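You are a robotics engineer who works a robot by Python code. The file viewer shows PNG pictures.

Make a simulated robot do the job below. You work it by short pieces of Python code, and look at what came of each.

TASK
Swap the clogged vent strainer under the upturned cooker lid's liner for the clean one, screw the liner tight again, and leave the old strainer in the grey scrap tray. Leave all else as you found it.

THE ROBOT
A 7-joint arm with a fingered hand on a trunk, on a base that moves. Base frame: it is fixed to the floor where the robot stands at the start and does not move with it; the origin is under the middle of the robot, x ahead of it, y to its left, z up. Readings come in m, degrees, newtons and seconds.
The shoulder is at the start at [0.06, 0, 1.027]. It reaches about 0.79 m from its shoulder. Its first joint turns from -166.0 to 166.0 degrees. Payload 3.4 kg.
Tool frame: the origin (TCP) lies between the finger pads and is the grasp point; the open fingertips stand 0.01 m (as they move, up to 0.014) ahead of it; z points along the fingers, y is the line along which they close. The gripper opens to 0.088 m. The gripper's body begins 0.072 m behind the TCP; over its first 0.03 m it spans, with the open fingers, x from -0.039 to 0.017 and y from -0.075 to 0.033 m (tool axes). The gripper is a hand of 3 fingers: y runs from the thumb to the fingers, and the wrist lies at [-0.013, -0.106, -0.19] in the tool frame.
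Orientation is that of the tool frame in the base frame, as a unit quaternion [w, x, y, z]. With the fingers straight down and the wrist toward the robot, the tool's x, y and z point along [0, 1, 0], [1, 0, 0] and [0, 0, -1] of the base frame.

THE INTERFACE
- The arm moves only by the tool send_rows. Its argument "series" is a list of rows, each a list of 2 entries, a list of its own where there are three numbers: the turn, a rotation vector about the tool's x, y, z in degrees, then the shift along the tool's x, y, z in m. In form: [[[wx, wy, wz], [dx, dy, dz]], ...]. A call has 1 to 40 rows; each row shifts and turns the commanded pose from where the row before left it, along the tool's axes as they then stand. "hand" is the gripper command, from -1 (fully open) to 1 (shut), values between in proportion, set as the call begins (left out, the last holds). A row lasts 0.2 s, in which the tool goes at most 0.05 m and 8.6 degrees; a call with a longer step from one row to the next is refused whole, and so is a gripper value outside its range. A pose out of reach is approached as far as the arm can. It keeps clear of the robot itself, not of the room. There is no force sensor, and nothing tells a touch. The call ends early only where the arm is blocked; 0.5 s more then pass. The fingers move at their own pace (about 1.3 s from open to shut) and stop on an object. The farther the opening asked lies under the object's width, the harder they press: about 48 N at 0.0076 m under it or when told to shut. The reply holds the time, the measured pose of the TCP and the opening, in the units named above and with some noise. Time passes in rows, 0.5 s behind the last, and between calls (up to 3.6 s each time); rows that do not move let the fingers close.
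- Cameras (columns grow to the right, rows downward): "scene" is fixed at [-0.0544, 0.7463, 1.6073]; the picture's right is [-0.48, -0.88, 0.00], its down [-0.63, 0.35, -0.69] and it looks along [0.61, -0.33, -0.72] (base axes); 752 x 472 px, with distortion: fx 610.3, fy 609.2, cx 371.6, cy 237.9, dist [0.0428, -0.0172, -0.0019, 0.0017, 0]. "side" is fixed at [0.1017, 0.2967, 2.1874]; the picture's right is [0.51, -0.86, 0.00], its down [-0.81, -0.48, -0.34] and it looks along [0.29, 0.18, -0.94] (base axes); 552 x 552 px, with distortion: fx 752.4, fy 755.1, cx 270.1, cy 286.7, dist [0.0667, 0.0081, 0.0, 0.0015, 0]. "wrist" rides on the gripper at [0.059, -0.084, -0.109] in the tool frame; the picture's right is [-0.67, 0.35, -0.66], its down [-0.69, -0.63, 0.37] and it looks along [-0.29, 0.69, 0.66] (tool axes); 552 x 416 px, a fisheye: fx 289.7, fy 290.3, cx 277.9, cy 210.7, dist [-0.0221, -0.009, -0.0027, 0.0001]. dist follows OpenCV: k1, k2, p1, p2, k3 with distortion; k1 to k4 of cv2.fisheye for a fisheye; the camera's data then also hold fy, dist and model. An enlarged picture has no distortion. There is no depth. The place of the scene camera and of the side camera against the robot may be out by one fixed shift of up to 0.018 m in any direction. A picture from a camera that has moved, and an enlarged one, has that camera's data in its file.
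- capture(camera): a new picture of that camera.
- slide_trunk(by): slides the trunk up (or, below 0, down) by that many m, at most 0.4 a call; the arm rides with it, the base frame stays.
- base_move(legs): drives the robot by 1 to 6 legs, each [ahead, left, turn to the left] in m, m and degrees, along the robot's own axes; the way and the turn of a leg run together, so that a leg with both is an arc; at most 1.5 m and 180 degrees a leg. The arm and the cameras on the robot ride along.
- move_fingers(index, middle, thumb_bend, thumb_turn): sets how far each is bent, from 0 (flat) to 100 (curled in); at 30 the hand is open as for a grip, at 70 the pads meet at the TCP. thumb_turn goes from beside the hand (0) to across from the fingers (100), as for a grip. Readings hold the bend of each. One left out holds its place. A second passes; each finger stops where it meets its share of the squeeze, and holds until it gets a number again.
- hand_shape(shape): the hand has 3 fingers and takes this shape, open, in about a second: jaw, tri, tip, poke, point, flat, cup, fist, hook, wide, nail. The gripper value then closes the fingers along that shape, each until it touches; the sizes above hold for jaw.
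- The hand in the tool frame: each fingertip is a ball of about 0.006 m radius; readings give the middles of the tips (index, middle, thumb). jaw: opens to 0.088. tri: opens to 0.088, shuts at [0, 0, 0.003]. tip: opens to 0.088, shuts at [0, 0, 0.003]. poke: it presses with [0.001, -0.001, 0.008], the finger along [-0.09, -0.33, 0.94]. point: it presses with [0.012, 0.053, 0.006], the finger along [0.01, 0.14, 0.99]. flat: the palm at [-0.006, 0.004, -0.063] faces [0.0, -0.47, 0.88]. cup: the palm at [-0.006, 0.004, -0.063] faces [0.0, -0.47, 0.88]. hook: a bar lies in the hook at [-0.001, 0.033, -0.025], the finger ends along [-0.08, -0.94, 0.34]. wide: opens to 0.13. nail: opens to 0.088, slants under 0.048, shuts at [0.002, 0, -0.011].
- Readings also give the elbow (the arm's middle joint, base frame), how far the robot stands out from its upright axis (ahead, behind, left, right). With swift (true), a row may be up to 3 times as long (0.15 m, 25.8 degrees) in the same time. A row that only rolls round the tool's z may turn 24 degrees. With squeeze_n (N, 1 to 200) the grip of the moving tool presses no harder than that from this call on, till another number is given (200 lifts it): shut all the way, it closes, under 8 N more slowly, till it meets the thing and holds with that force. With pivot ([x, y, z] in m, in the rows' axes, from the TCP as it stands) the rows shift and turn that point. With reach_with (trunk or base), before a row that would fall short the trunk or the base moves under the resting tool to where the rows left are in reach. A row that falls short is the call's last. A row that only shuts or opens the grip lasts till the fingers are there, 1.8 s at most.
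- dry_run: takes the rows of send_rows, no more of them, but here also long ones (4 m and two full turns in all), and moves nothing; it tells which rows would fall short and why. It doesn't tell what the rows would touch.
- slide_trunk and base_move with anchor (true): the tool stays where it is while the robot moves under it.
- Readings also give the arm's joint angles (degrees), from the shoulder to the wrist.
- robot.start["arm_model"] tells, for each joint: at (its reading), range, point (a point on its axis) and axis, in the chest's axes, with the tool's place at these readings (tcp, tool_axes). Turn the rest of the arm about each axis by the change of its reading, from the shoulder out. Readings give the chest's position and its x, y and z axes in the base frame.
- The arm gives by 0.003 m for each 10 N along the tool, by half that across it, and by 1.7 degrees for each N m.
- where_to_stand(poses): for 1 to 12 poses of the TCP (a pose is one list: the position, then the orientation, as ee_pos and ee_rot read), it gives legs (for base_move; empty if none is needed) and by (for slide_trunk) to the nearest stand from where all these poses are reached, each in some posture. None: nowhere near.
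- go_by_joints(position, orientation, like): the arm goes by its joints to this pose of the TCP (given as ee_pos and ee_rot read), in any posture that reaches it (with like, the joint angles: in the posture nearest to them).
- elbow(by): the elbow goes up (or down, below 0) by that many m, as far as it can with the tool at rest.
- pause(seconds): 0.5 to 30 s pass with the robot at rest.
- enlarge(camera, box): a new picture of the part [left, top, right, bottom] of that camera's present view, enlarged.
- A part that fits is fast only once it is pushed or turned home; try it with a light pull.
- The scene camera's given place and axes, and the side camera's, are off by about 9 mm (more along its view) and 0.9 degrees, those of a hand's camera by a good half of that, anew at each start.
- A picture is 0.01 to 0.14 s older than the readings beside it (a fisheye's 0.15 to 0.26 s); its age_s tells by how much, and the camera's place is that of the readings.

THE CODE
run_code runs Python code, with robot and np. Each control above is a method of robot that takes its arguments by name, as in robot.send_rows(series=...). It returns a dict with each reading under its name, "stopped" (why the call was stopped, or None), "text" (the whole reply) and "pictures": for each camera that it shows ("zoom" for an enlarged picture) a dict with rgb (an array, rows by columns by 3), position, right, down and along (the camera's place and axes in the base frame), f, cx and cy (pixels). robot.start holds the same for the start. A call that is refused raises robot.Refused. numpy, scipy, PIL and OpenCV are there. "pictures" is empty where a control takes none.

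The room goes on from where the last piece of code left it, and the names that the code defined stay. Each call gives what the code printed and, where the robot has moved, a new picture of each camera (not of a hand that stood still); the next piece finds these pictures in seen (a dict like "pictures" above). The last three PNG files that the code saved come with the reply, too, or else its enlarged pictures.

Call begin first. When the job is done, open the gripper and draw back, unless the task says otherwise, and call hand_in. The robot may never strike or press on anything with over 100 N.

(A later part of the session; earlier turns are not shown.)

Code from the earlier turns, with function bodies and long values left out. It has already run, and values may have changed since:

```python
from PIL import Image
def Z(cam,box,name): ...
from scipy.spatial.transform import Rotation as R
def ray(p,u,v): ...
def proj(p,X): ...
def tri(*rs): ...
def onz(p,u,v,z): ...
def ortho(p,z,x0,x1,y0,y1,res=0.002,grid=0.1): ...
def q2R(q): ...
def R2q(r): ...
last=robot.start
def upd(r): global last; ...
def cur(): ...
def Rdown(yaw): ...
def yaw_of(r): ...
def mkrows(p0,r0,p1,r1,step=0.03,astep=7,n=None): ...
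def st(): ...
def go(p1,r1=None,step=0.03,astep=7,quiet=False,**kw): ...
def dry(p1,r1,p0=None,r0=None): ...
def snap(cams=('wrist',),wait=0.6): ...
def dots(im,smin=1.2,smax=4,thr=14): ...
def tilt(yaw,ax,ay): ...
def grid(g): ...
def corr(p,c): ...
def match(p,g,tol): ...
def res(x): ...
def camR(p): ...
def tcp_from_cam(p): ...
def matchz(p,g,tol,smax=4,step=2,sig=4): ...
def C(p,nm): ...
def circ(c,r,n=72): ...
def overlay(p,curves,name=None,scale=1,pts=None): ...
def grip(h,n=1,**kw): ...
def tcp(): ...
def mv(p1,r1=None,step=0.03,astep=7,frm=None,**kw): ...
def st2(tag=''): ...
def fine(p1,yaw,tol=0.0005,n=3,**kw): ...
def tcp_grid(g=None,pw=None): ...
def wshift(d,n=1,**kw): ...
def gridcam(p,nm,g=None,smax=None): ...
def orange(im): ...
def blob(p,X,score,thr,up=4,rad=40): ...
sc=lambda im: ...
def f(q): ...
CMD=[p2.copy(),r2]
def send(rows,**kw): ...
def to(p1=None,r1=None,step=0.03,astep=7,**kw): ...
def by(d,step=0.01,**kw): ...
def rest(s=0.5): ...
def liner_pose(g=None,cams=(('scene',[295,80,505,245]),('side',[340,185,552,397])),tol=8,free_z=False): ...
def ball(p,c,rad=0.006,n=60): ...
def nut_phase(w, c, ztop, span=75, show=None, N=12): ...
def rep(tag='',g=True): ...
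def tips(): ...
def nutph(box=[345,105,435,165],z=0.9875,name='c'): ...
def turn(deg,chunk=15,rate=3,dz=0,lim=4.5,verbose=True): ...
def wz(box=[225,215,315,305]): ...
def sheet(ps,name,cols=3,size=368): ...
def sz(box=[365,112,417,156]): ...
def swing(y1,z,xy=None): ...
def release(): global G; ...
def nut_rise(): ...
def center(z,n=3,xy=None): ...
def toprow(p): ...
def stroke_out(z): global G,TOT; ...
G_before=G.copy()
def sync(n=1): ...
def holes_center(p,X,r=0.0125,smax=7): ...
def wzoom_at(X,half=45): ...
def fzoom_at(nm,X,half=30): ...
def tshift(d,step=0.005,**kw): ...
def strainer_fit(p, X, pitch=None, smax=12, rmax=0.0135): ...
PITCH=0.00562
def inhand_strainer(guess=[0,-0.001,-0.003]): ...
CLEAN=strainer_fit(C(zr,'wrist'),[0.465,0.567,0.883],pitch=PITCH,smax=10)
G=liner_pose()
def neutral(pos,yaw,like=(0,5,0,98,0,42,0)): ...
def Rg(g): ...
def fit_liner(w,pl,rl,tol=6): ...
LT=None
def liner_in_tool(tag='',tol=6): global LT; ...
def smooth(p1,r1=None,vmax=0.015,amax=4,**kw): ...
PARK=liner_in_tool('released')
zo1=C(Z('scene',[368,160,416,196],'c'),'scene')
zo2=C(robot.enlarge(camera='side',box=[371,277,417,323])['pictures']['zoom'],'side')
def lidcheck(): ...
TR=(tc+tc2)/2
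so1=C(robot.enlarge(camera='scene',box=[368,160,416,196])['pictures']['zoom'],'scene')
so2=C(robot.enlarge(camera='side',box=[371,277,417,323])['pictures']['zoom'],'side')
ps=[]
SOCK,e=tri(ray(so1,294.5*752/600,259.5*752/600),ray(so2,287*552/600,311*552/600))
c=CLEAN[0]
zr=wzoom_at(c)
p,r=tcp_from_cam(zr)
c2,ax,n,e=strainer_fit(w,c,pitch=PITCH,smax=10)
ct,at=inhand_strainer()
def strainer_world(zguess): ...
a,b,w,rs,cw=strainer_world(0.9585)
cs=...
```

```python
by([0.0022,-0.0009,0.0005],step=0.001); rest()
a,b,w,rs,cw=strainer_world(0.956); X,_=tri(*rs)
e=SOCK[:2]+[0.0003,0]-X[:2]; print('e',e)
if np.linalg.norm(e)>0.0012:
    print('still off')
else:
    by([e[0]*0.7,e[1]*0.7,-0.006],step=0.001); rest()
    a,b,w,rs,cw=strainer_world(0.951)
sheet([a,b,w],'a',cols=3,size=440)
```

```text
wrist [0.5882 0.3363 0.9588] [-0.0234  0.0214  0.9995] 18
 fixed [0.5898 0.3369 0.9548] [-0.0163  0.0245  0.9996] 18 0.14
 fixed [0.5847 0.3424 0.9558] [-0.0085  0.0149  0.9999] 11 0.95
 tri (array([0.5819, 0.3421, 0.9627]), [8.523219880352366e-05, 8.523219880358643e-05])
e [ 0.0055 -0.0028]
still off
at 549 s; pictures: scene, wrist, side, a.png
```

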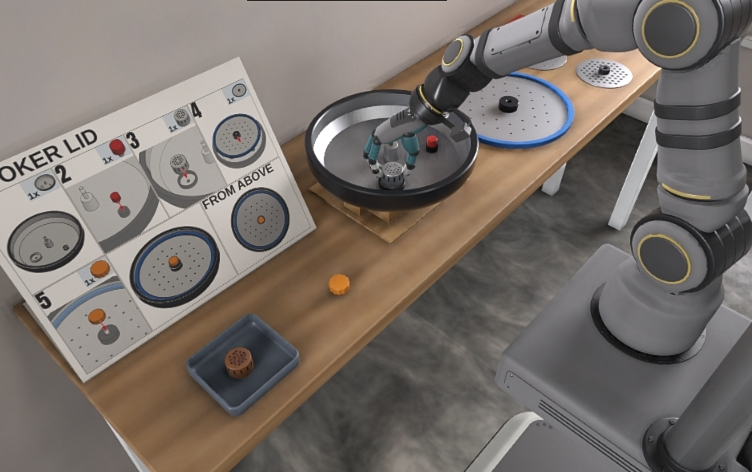

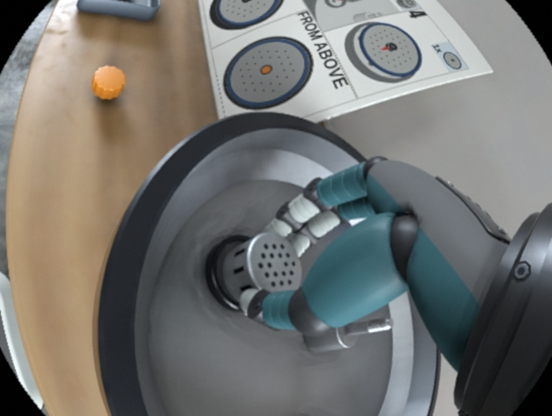

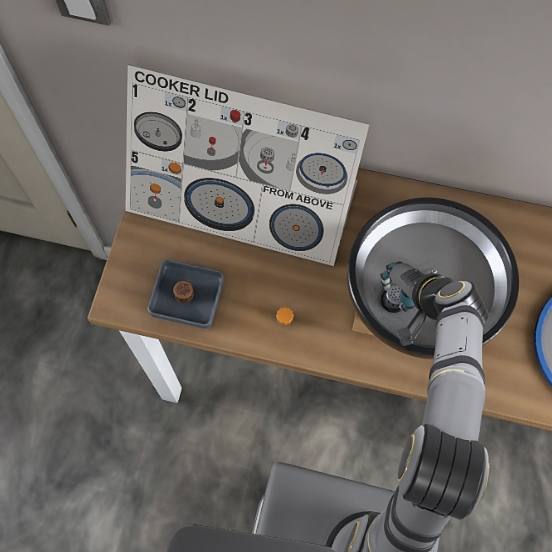

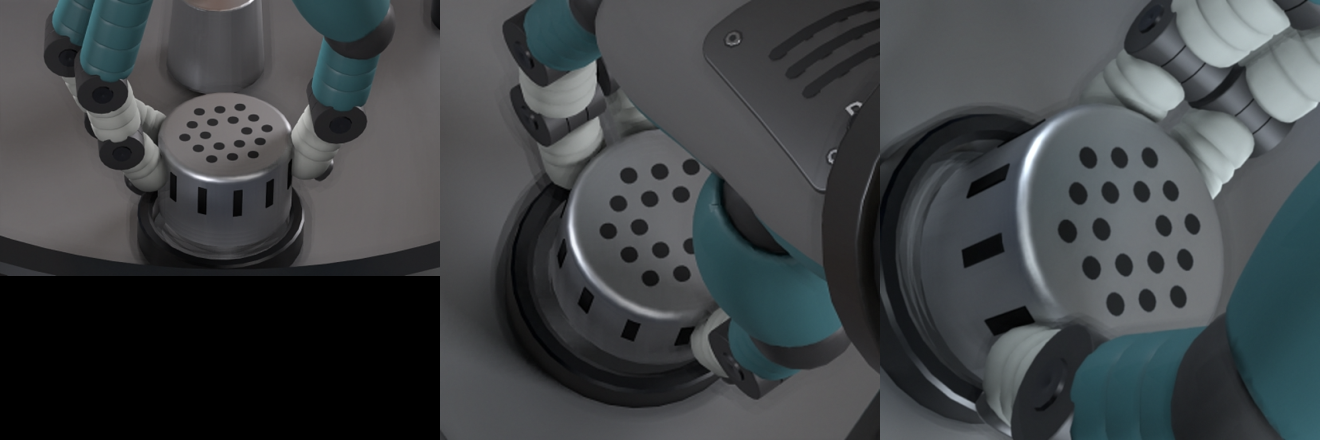

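```python
def strainer_world2(Xg):
    a=fzoom_at('scene',Xg,22); b=fzoom_at('side',Xg,22)
    c,ax,n,e=strainer_fit(a,Xg,pitch=PITCH,smax=8); ra=ray(a,*proj(a,c)[0])
    # search along the scene ray for the height that best matches the side holes
    Da=dots(a['rgb'],smax=8); Db=dots(b['rgb'],smax=8); best=None
    Pa=np.array([onz(a,u,v,c[2]) for u,v in Da]); Da=Da[np.linalg.norm(Pa[:,:2]-c[:2],axis=1)<0.013]
    for z in np.arange(Xg[2]-0.004,Xg[2]+0.004,0.0001):
        U=proj(b,np.array([onz(a,u,v,z) for u,v in Da])); d=np.linalg.norm(U[:,None]-Db[None],axis=2).min(1); s=np.exp(-(d/4)**2).sum()
        if best is None or s>best[0]: best=(s,z)
    X=ra[0]+ra[1]*(best[1]-ra[0][2])/ra[1][2]
    print('top',X,'axis',ax,'score %.1f'%best[0],'bottom err mm',(SOCK[:2]-(X-0.0255*ax)[:2])*1000)
    return X,ax,a,b
X,ax,a,b=strainer_world2(np.array([0.5879,0.3381,0.9567]))
e=SOCK[:2]-(X-0.0255*ax)[:2]
by([e[0]*0.6,e[1]*0.6,0],step=0.001); rest()
X,ax,a,b=strainer_world2(X)
```

```text
top [0.5882 0.338  0.9564] axis [-0.0167  0.0245  0.9996] score 11.2 bottom err mm [-1.5196  1.9698]
top [0.5873 0.3398 0.9561] axis [-0.0166  0.0246  0.9996] score 11.1 bottom err mm [-0.6221  0.1115]
at 551 s; pictures: scene, wrist, side, 889_zoom.png, 892_zoom.png, 893_zoom.png
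```

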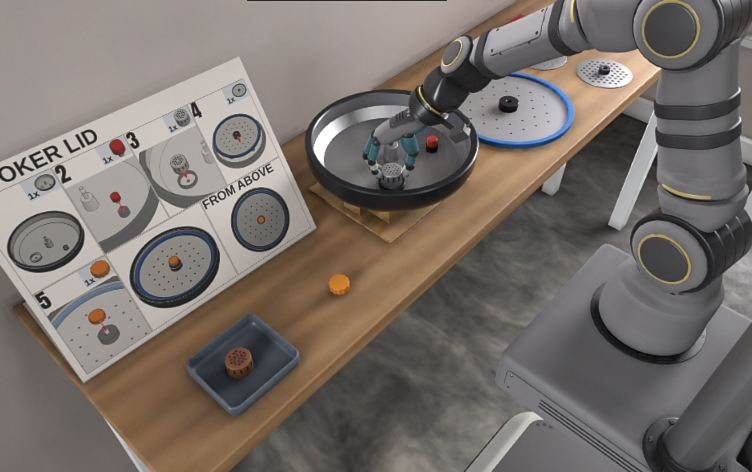

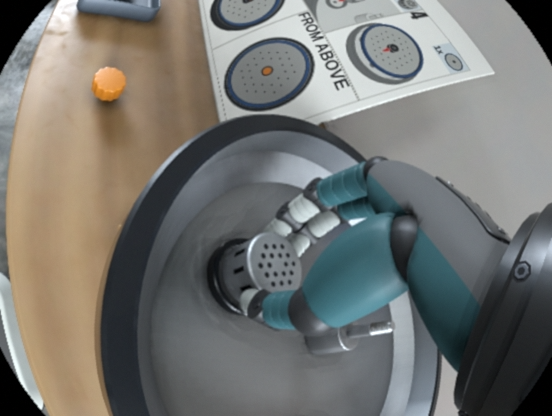

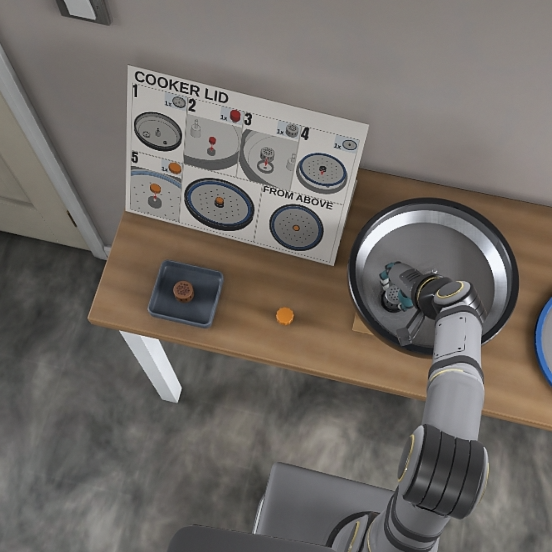

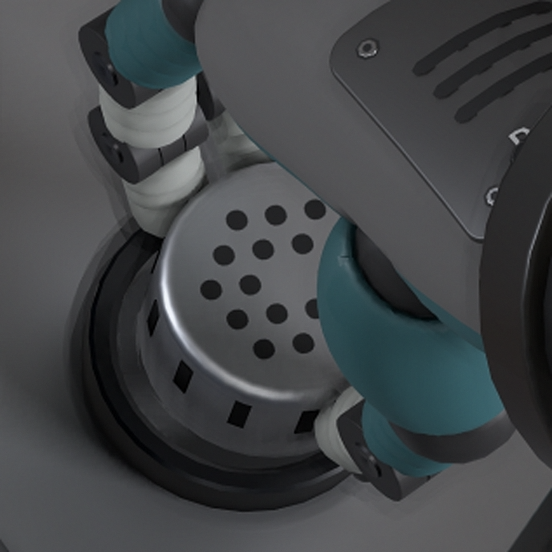

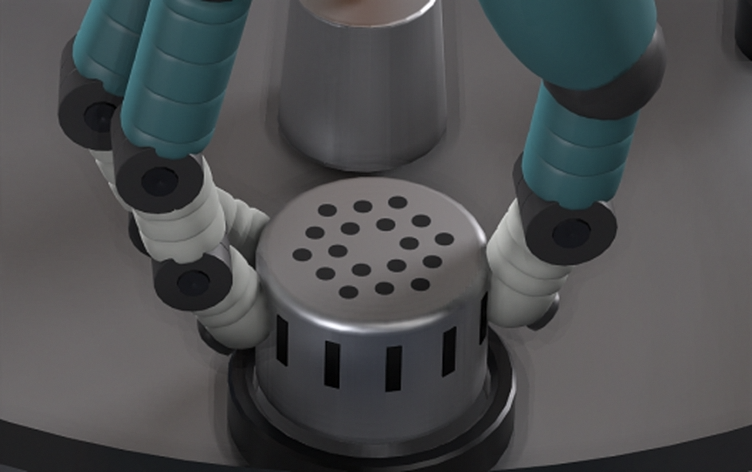

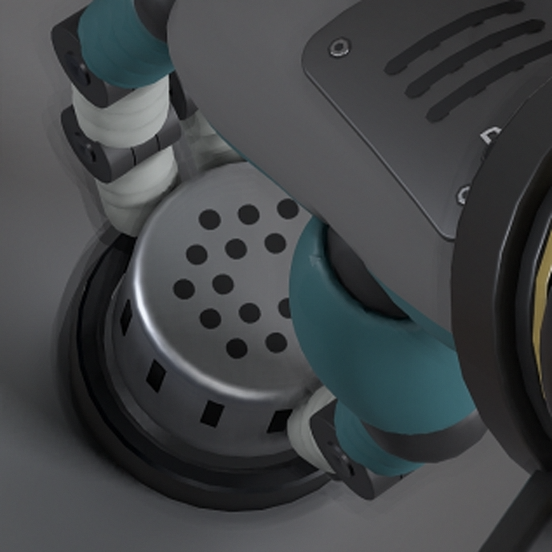

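```python
by([0,0,-0.005],step=0.001); rest(); X,ax,a,b=strainer_world2(X-[0,0,0.004]); ps=[a]
by([0,0,-0.004],step=0.001); rest(); X,ax,a,b=strainer_world2(X-[0,0,0.003]); ps.append(a)
by([0,0,-0.002],step=0.001); rest(); X,ax,a,b=strainer_world2(X-[0,0,0.001]); ps.append(a)
print(tips(),cur()[0],CMD[0]); ps.append(wz([195,205,315,325]))
sheet(ps,'a',cols=2,size=500)
```

```text
top [0.5878 0.3398 0.951 ] axis [-0.0043  0.0195  0.9998] score 11.3 bottom err mm [-0.779   0.0318]
top [0.5872 0.34   0.9467] axis [0.0003 0.0261 0.9997] score 11.5 bottom err mm [-0.0749  0.0247]
top [0.5874 0.3398 0.9466] axis [0.0079 0.008  0.9999] score 11.7 bottom err mm [-0.1202 -0.3322]
[[9.1, 20.7, 3.2], [-7.5, 19.6, 2.6], [-1.5, -21.6, 2.6]] [0.5879 0.3391 0.9451] [0.5889 0.3392 0.944 ]
at 556 s; pictures: scene, wrist, side, a.png
```

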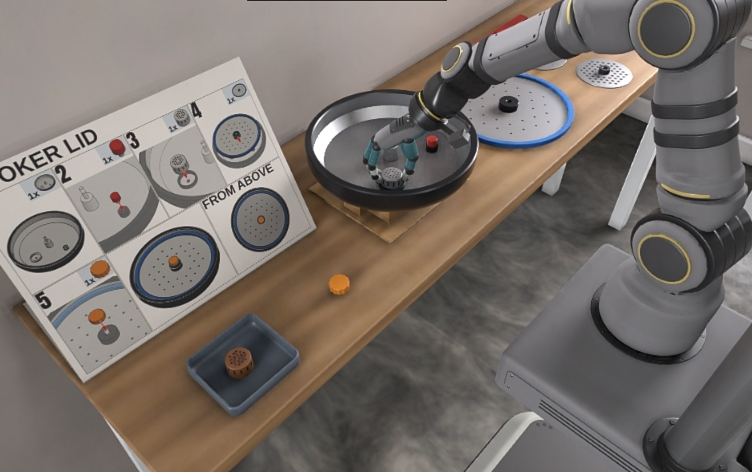

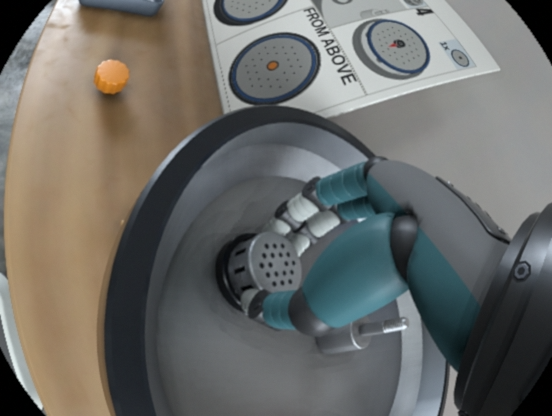

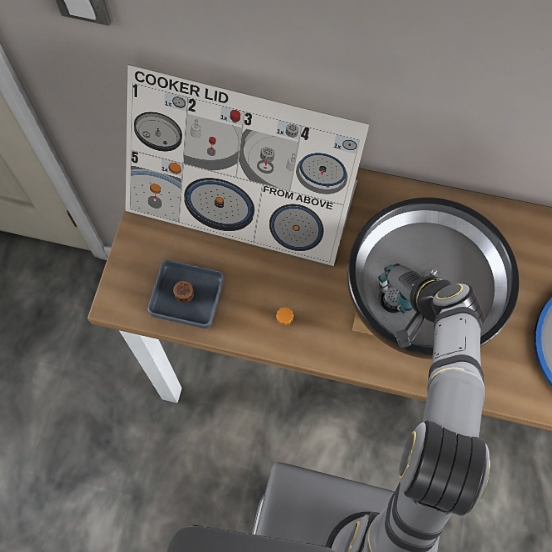

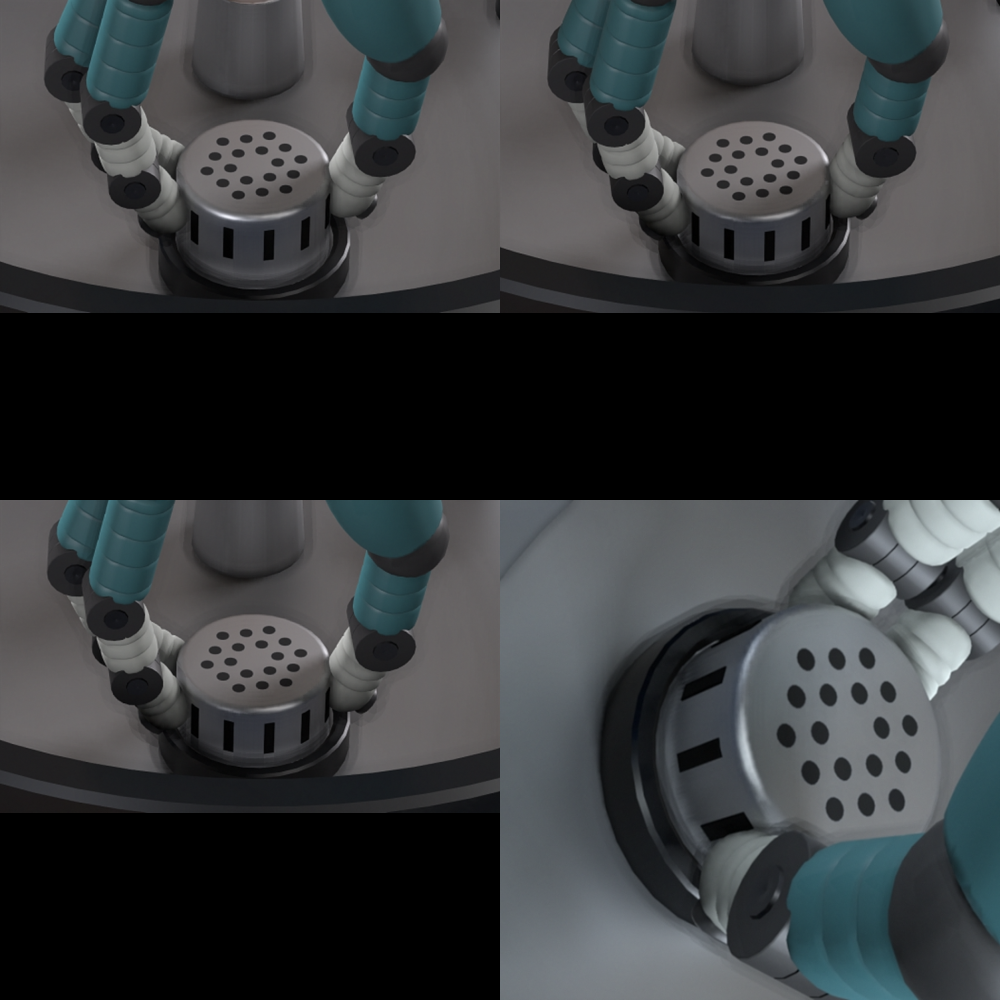

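```python
by([0,0,-0.002],step=0.0005); rest(); X,ax,a,b=strainer_world2(X)
by([0,0,0.002],step=0.001)
grip(0.05,n=2); grip(-0.2,n=2); rest()
by([0,0,0.04],step=0.005); sync(); to([0.60,0.28,1.06],40,step=0.02); to([0.70,0.02,1.06],-5,step=0.03); rest()
X,ax,a,b=strainer_world2(X)
n1=C(robot.enlarge(camera='scene',box=[368,160,416,196])['pictures']['zoom'],'scene'); n2=C(robot.enlarge(camera='side',box=[371,277,417,323])['pictures']['zoom'],'side')
sheet([zo1,n1],'a',cols=2,size=600); sheet([zo2,n2],'b',cols=2,size=500)
zs1=C(robot.enlarge(camera='scene',box=[362,122,422,166])['pictures']['zoom'],'scene'); zs2=C(robot.enlarge(camera='side',box=[407,254,453,300])['pictures']['zoom'],'side')
Image.fromarray(np.hstack([zs1['rgb'],zs2['rgb'][:472]])).save('c.png')
```

```text
top [0.5872 0.3399 0.9466] axis [0.0049 0.0066 1.    ] score 11.5 bottom err mm [ 0.0084 -0.3923]
top [0.5876 0.3398 0.9466] axis [0.0053 0.0058 1.    ] score 17.2 bottom err mm [-0.3558 -0.3205]
at 569 s; pictures: scene, wrist, side, a.png, b.png, c.png
```

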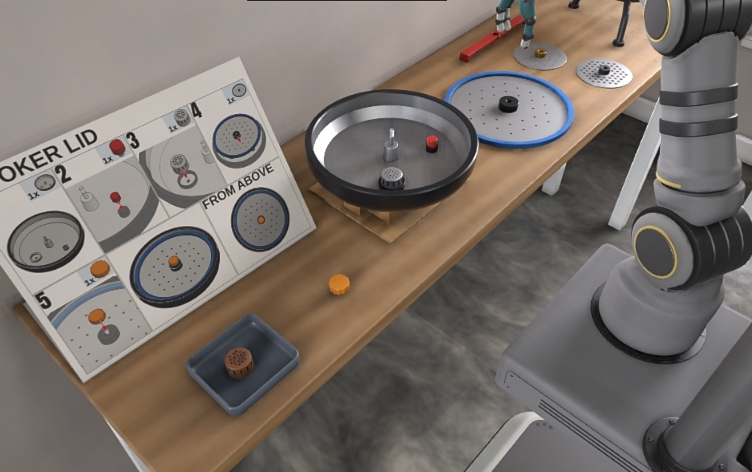

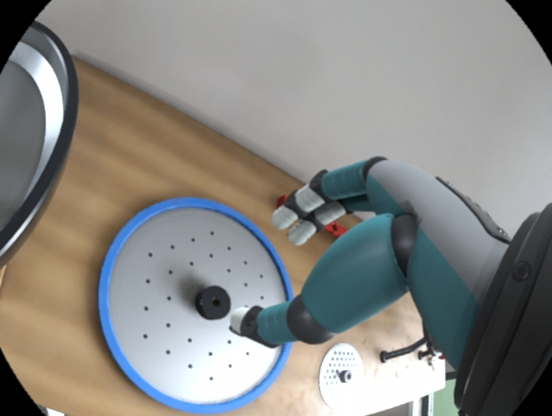

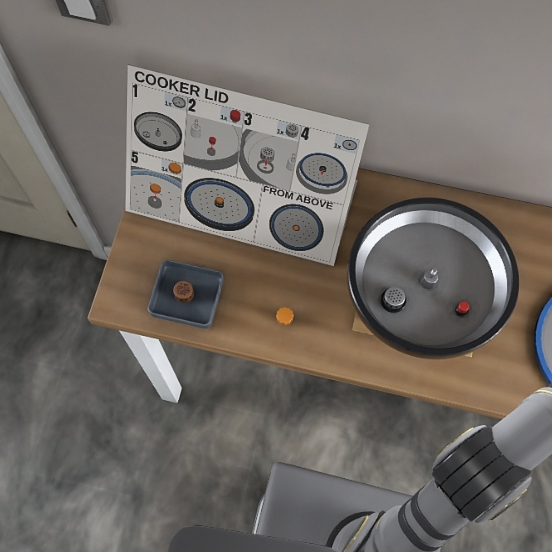

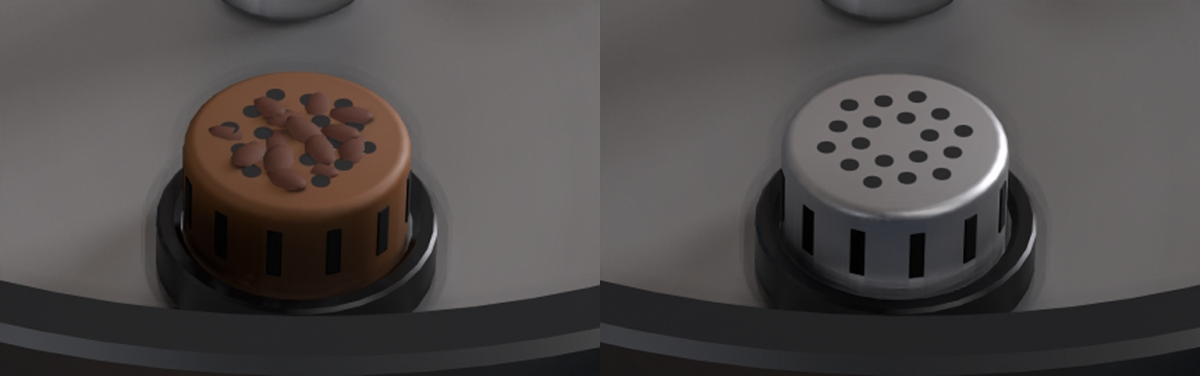

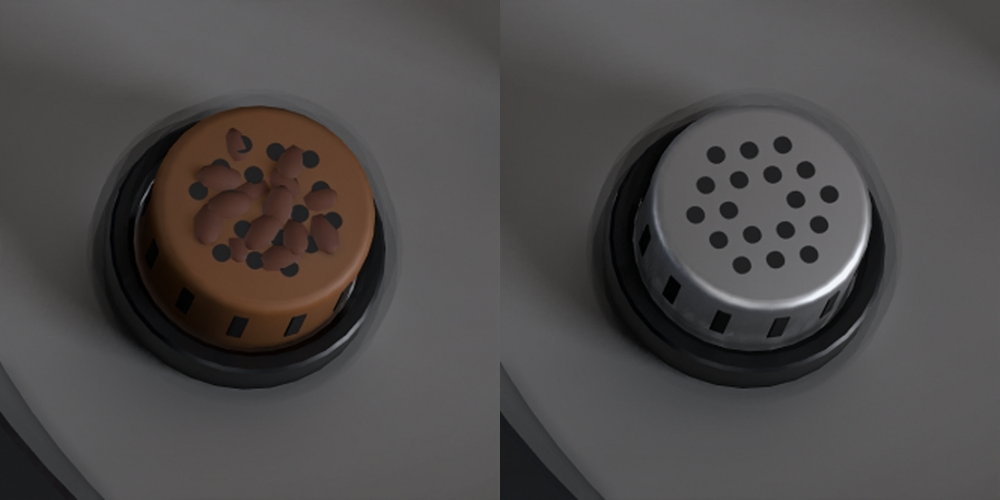

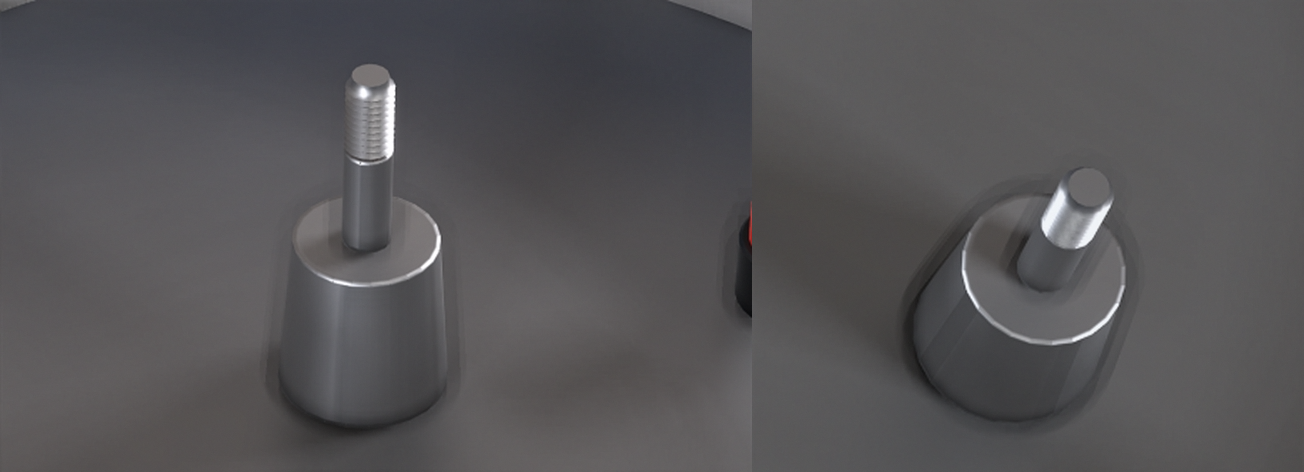

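```python
STUD,e=tri(ray(zs1,370.5,75.5),ray(zs2,336,187)); print(STUD,e,G[:3])
def liner_at(pl,rl,tag=''):
    global LT
    p,r=tcp(); LT=(r.inv().apply(pl-p),r.inv()*rl); return liner_in_tool(tag,tol=10)
sync(); grip(-0.45); pl,rl=PARK
to([pl[0],pl[1],0.96],-10,step=0.02); sync(); to([pl[0],pl[1],0.905],-10,step=0.01); rest()
liner_at(*PARK,'hover')
tshift([LT[0][0],LT[0][1]+0.0005,LT[0][2]-0.0155],step=0.004); rest(); liner_at(*PARK,'down')
d=LT[0]-[0,-0.0005,0.0143]; tshift(d*0.8,step=0.001); rest(); liner_at(*PARK,'fine')
grip(1,n=3,squeeze_n=14); rest(); print(tips()); liner_in_tool('closed')
by([0,0,0.02],step=0.002); rest(); liner_in_tool('lifted')
```

```text
[0.6526 0.3016 0.9819] [2.9344312113086585e-07, 2.934431211237811e-07] [0.6527 0.3017 0.9519]
hover in tool mm [-0.102   0.2081 42.4656] normal(tool) [0.0036 0.0032] | world [ 0.7366 -0.0331  0.8636] normal [0.0016 0.0072] n 23 0.11
down in tool mm [ 0.4574  0.6843 15.3111] normal(tool) [0.0051 0.0025] | world [ 0.7364 -0.033   0.8634] normal [0.0015 0.0082] n 21 0.30
fine in tool mm [ 0.0489 -0.463  14.8817] normal(tool) [0.004  0.0028] | world [ 0.737  -0.0325  0.863 ] normal [0.0006 0.0074] n 19 0.07
[[7.1, 21.4, 3.1], [-8.1, 21.7, 2.1], [-0.5, -23.2, 3.4]]
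closed in tool mm [ 0.6785 -0.5344 14.6986] normal(tool) [0.0045 0.003 ] | world [ 0.737  -0.0319  0.8631] normal [0.0004 0.0077] n 18 0.07
lifted in tool mm [ 0.6204 -0.2068 14.8113] normal(tool) [0.015  0.0076] | world [ 0.7382 -0.0337  0.8832] normal [0.0079 0.0163] n 21 0.31
at 583 s; pictures: scene, wrist, side
```

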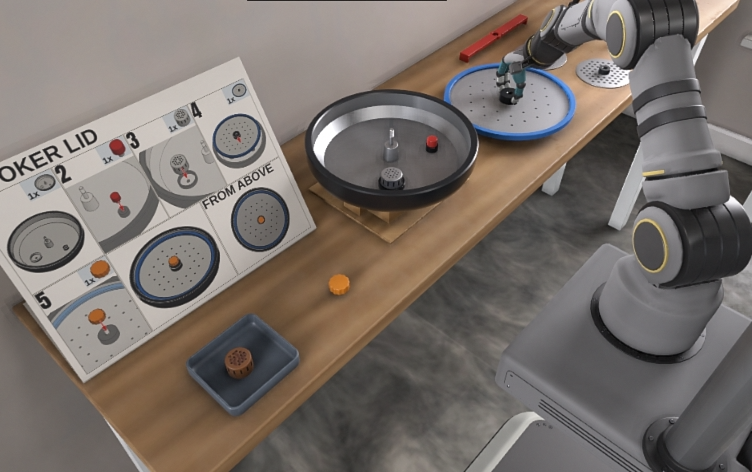

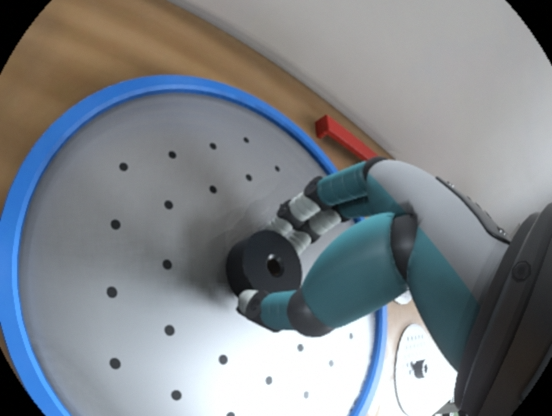

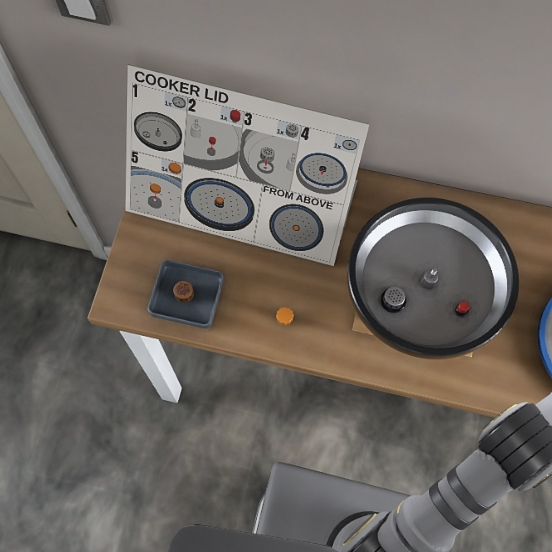

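```python
sync(); smooth([CMD[0][0],CMD[0][1],1.045],-10,vmax=0.012); rest(); liner_in_tool('up'); sync()
smooth([STUD[0],STUD[1],1.04],15); rest(); sync(); liner_in_tool('over')
smooth([STUD[0],STUD[1],1.007],15,vmax=0.005); rest(1.0); pl,rl=liner_in_tool('low'); print(last['joint angles'])
def g_from(pl,rl):
    n=rl.apply([0,0,1]); tl=np.array([-n[1],n[0],0]); yz=(R.from_rotvec(tl).inv()*rl).as_rotvec()[2]
    return np.array([*pl,yz,G[4],tl[0],tl[1]])
def liner_fixed(pl,rl):
    g=liner_pose(g_from(pl,rl),cams=(('scene',[305,60,485,205]),('side',[360,190,520,350])),tol=8)
    n=Rg(g).apply([0,0,1]); print('  fixed: centre',g[:3],'normal',n[:2],'err to stud mm',(STUD[:2]-g[:2])*1000,'yaw vs before %.1f'%np.degrees(g[3]-G_before[3])); return g
g=liner_fixed(pl,rl)
Z('wrist',[215,215,325,325],'a'); Z('scene',[295,60,505,225],'b');
```

```text
up in tool mm [ 0.6858 -0.382  14.9051] normal(tool) [0.0193 0.0044] | world [ 0.738  -0.0333  1.0291] normal [0.012  0.0186] n 20 0.10
over in tool mm [ 1.7194 -0.4391 15.128 ] normal(tool) [-0.0156 -0.0026] | world [0.653  0.305  1.0256] normal [ 0.0032 -0.016 ] n 21 0.23
low in tool mm [ 1.9811 -0.4444 15.1207] normal(tool) [-0.0224  0.0022] | world [0.6528 0.3032 0.9908] normal [ 0.0095 -0.0211] n 21 0.25
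[-5.2, 12.2, -8.5, 106.2, 4.4, 24.8, -3.4]
liner shift mm [-1.0483 -0.9545 -0.1901] turn -0.07 tilt [0.1301 0.1643] [28, 19] rms 0.85
  fixed: centre [0.6518 0.3022 0.9906] normal [ 0.0124 -0.0234] err to stud mm [ 0.7669 -0.596 ] yaw vs before 3.7
at 601 s; pictures: scene, wrist, side, a.png, b.png
```

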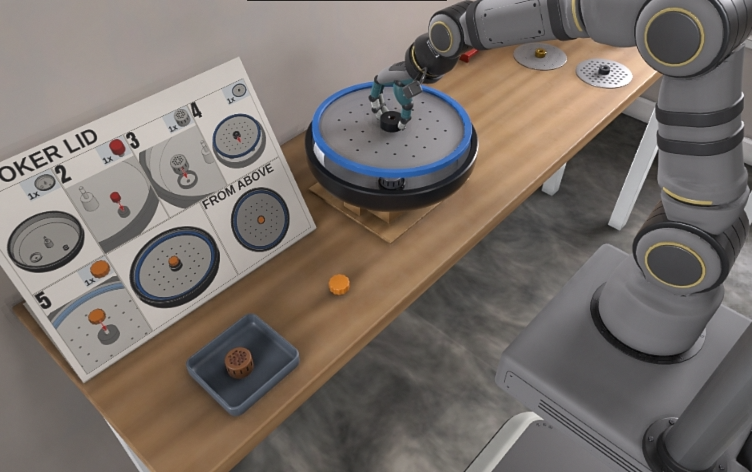

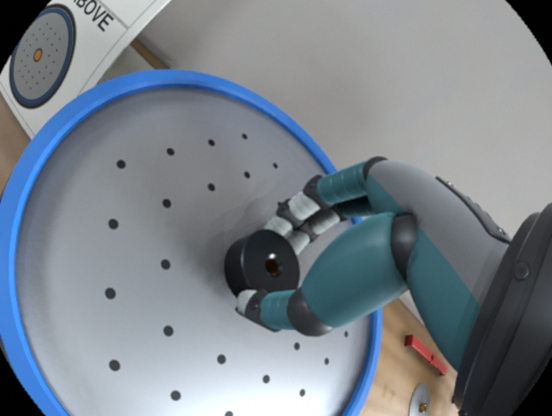

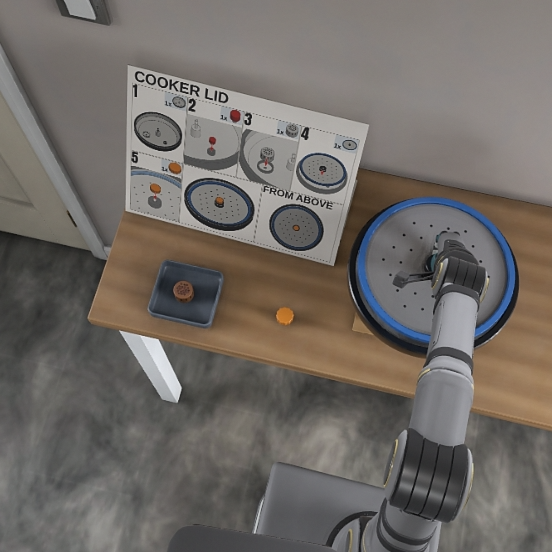

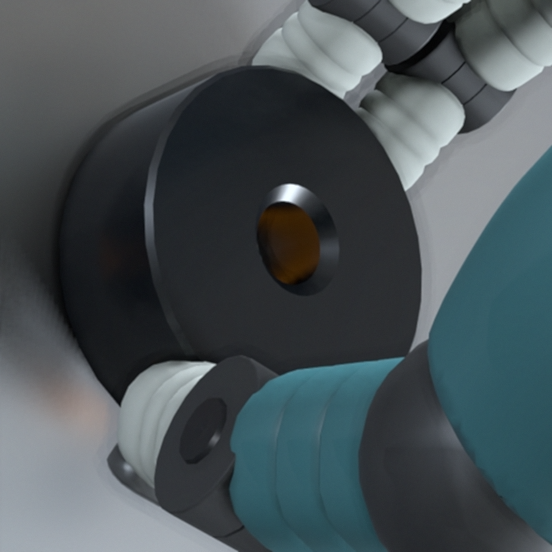

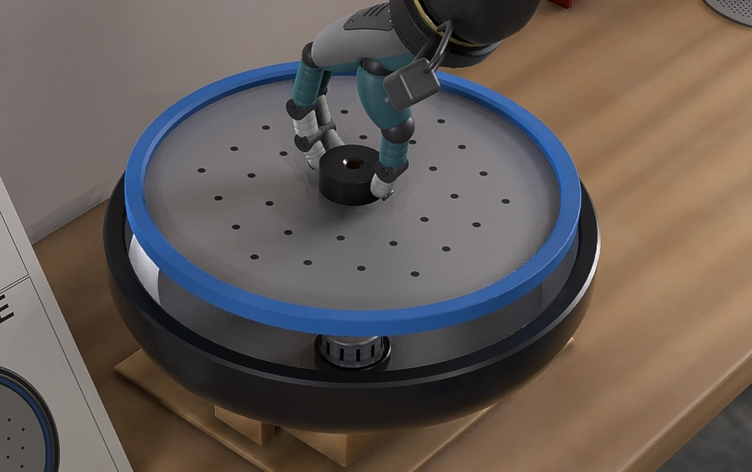

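```python
n=Rg(g).apply([0,0,1]); nt=Rg(G_before).apply([0,0,1]); dR=R.from_rotvec([0,0,np.radians(-3.7)])*R.from_rotvec(np.cross(n,nt)*0.8)
piv=g[:3]; pn=piv+dR.apply(CMD[0]-piv)+np.r_[(STUD[:2]-g[:2])*0.8,0]
smooth(pn,dR*CMD[1],vmax=0.001,amax=0.7); rest(1.0)
g=liner_fixed(*liner_in_tool('lev'))
e=STUD[:2]-g[:2]
if np.linalg.norm(e)>0.0006:
    by([*(e*0.6),0],step=0.001); rest(); g=liner_fixed(*liner_in_tool('lev2'))
```

```text
lev in tool mm [ 2.0058 -0.4432 15.1389] normal(tool) [-0.0238  0.0024] | world [0.652  0.3008 0.9921] normal [-0.0055 -0.0008] n 21 0.25
liner shift mm [ 0.623   1.1716 -1.0336] turn 0.06 tilt [0.2162 0.125 ] [28, 21] rms 0.98
  fixed: centre [0.6526 0.3019 0.9911] normal [-0.0033 -0.0046] err to stud mm [-0.0419 -0.3245] yaw vs before 0.2
at 604 s; pictures: scene, wrist, side, 972_zoom.png, 973_zoom.png
```

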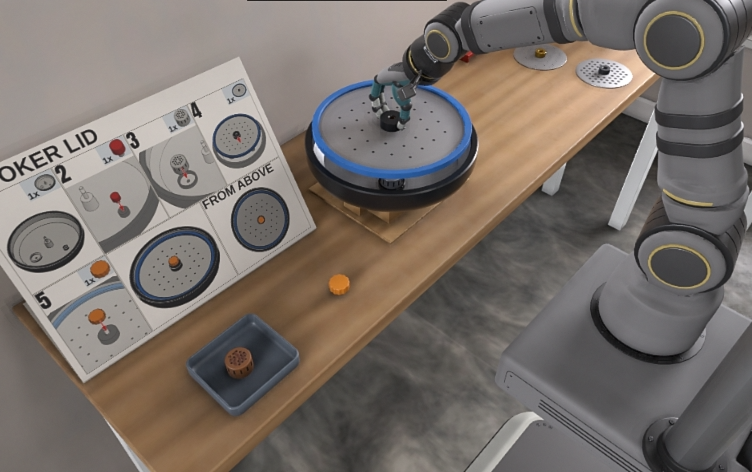

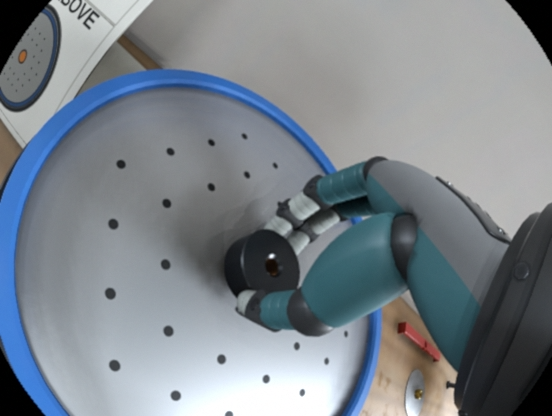

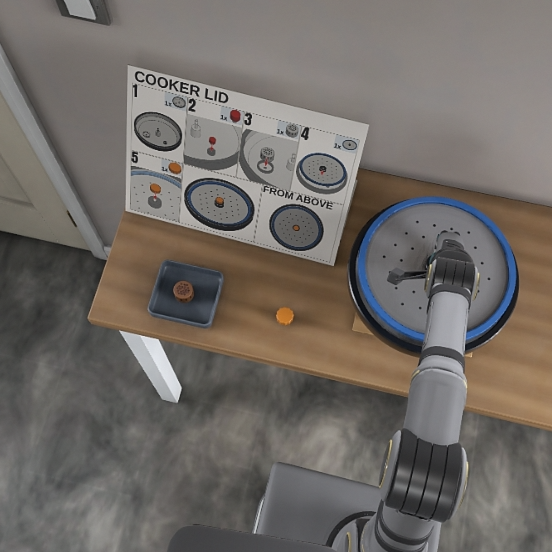

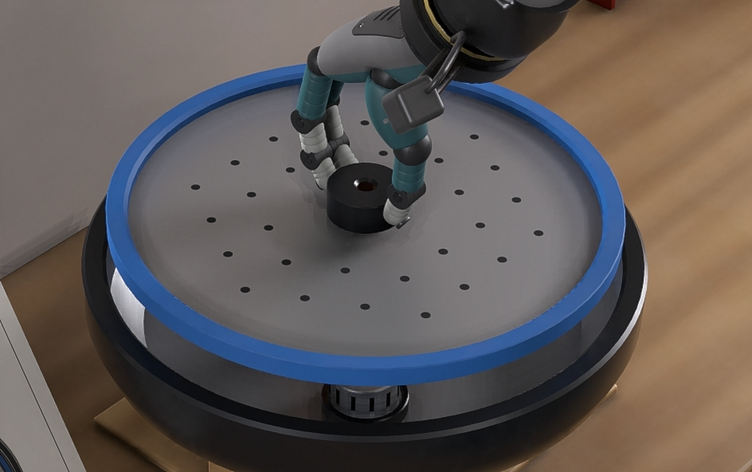

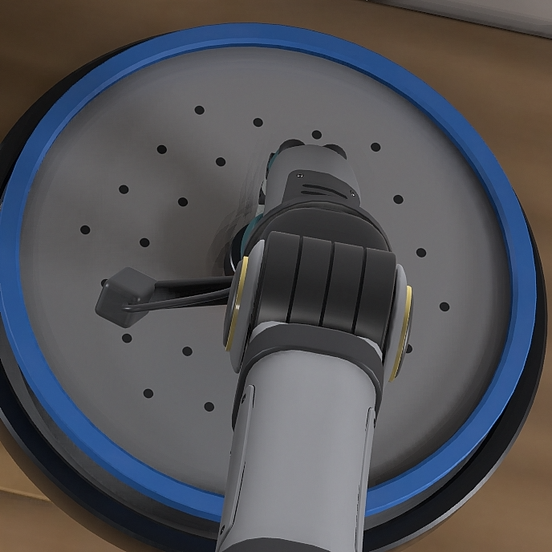

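```python
for dz in [0.005,0.005,0.005,0.008,0.008]:
    z0=g[2]; e=np.clip((STUD[:2]-g[:2])*0.5,-0.0006,0.0006)
    by([e[0],e[1],-dz],step=0.001); rest(); g=liner_fixed(*liner_in_tool('dn'))
    if z0-g[2]<dz-0.0025 or LT[0][2]<0.0142: print('lag'); break
Z('wrist',[215,215,325,325],'a'); Z('scene',[295,60,505,225],'b');
```

```text
dn in tool mm [ 1.969  -0.2764 15.346 ] normal(tool) [-0.0208  0.0054] | world [0.6536 0.3022 0.986 ] normal [-0.0063  0.001 ] n 21 0.17
liner shift mm [-1.1203 -0.677   1.047 ] turn 1.31 tilt [0.1769 0.389 ] [27, 14] rms 1.34
  fixed: centre [0.6524 0.3016 0.9871] normal [ 0.0005 -0.0021] err to stud mm [0.1112 0.0452] yaw vs before -1.1
dn in tool mm [ 1.3185 -0.3096 15.3145] normal(tool) [-0.0241  0.0114] | world [0.6532 0.3017 0.9822] normal [ 0.0025 -0.0006] n 21 0.27
liner shift mm [-0.4908 -0.7316 -0.222 ] turn -0.01 tilt [-0.0462  0.1486] [27, 18] rms 0.23
  fixed: centre [0.6527 0.3009 0.9819] normal [0.005  0.0002] err to stud mm [-0.1584  0.6643] yaw vs before -0.3
dn in tool mm [ 1.3017 -0.3038 15.3131] normal(tool) [-0.0222  0.0117] | world [0.6525 0.3022 0.9785] normal [0.0037 0.0032] n 21 0.27
liner shift mm [ 0.4734 -0.1817 -1.9298] turn -0.06 tilt [0.2664 0.0896] [26, 19] rms 0.53
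  fixed: centre [0.653  0.3021 0.9766] normal [ 0.0053 -0.0015] err to stud mm [-0.4078 -0.4421] yaw vs before -0.3
dn in tool mm [ 1.3217 -0.307  15.3221] normal(tool) [-0.0225  0.0119] | world [0.6533 0.3021 0.9701] normal [0.0032 0.0023] n 21 0.26
liner shift mm [-0.3867 -0.2564 -1.9113] turn 0.10 tilt [0.2073 0.1287] [27, 17] rms 0.08
  fixed: centre [0.6529 0.3018 0.9681] normal [ 0.0055 -0.0014] err to stud mm [-0.3144 -0.1891] yaw vs before -0.3
dn in tool mm [ 1.308  -0.4517 15.3671] normal(tool) [-0.0174  0.008 ] | world [0.6516 0.3026 0.9614] normal [-0.0012  0.0053] n 21 0.30
liner shift mm [ 0.8767 -1.4863 -1.1746] turn 0.00 tilt [0.1101 0.1107] [26, 18] rms 0.23
  fixed: centre [0.6525 0.3011 0.9602] normal [0.0007 0.0034] err to stud mm [0.0431 0.4913] yaw vs before -0.2
at 615 s; pictures: scene, wrist, side, a.png, b.png
```

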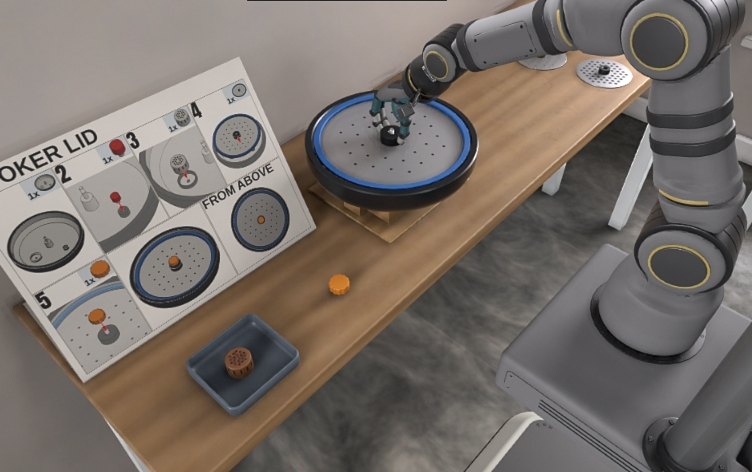

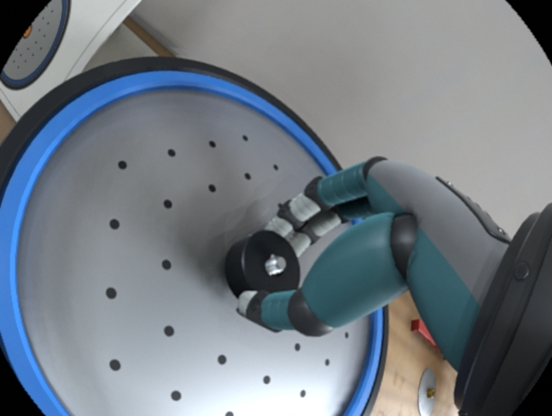

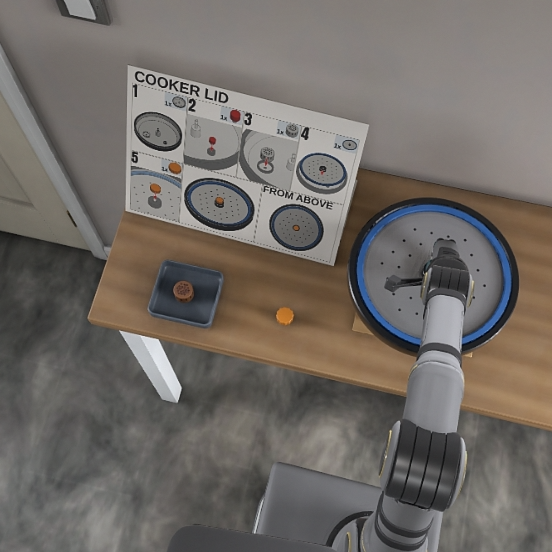

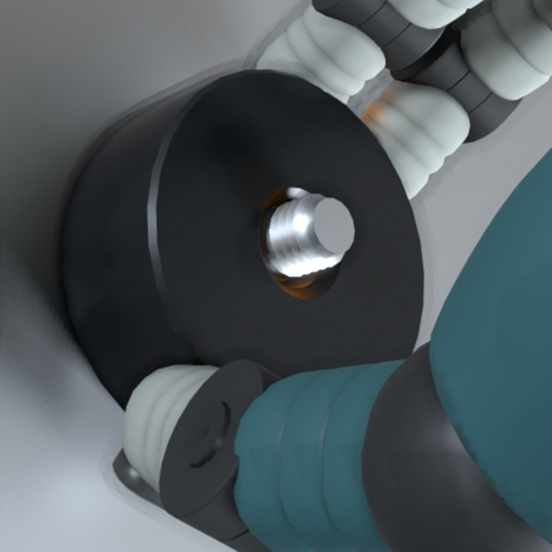

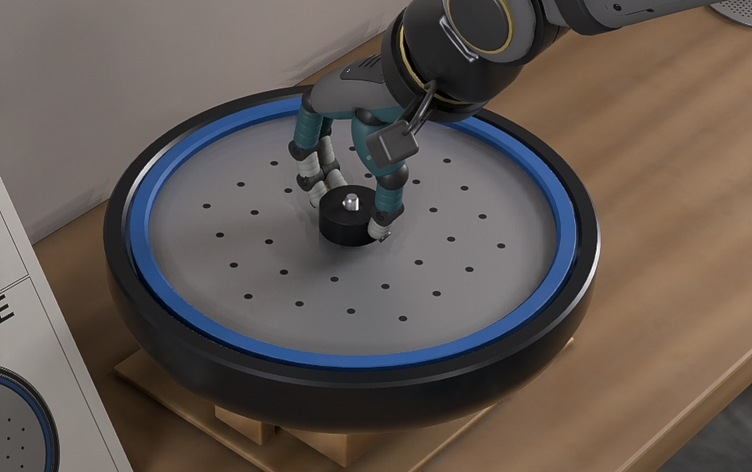

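```python
for dz in [0.006,0.0025,0.0015]:
    by([0,0,-dz],step=0.001); rest(); g=liner_fixed(*liner_in_tool('dn'))
by([0,0,0.001],step=0.001)
grip(0,n=2); grip(-0.4,n=2); rest()
by([0,0,0.04],step=0.005); sync(); to([0.60,0.36,1.06],30,step=0.02); rest()
G=liner_pose(G_before); print(G[:3],G_before[:3])
za=Z('scene',[295,80,505,245],'a')
zst=C(Z('scene',[365,112,417,156],'b'),'scene')
```

```text
dn in tool mm [ 1.549  -0.4689 15.3274] normal(tool) [-0.0167  0.0079] | world [0.6524 0.3025 0.9553] normal [-0.0033  0.0054] n 21 0.27
liner shift mm [ 0.397  -1.3976 -1.1914] turn -0.05 tilt [0.1595 0.2115] [27, 19] rms 0.80
  fixed: centre [0.6528 0.3011 0.9541] normal [0.0003 0.0026] err to stud mm [-0.2802  0.5203] yaw vs before -0.3
dn in tool mm [ 1.685  -0.513  15.0786] normal(tool) [-0.0164  0.0094] | world [0.6526 0.301  0.9536] normal [0.0003 0.0082] n 21 0.28
liner shift mm [-0.0794  0.0569 -1.8023] turn 0.00 tilt [0.2672 0.0842] [27, 17] rms 0.13
  fixed: centre [0.6525 0.3011 0.9518] normal [0.0017 0.0035] err to stud mm [0.0643 0.5392] yaw vs before -0.4
dn in tool mm [ 1.456  -0.476  14.8222] normal(tool) [-0.0166  0.0101] | world [0.6525 0.3009 0.9536] normal [0.0002 0.0083] n 21 0.29
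liner shift mm [-0.0296  0.129  -1.766 ] turn 0.01 tilt [0.2775 0.0855] [26, 17] rms 0.80
  fixed: centre [0.6525 0.3011 0.9518] normal [0.0017 0.0035] err to stud mm [0.0563 0.5478] yaw vs before -0.3
liner shift mm [-0.2515 -0.5224 -0.0002] turn -0.32 tilt [0.0012 0.0047] [29, 16] rms 0.43
[0.6524 0.3011 0.9519] [0.6527 0.3017 0.9519]
at 627 s; pictures: scene, wrist, side, a.png, b.png
```

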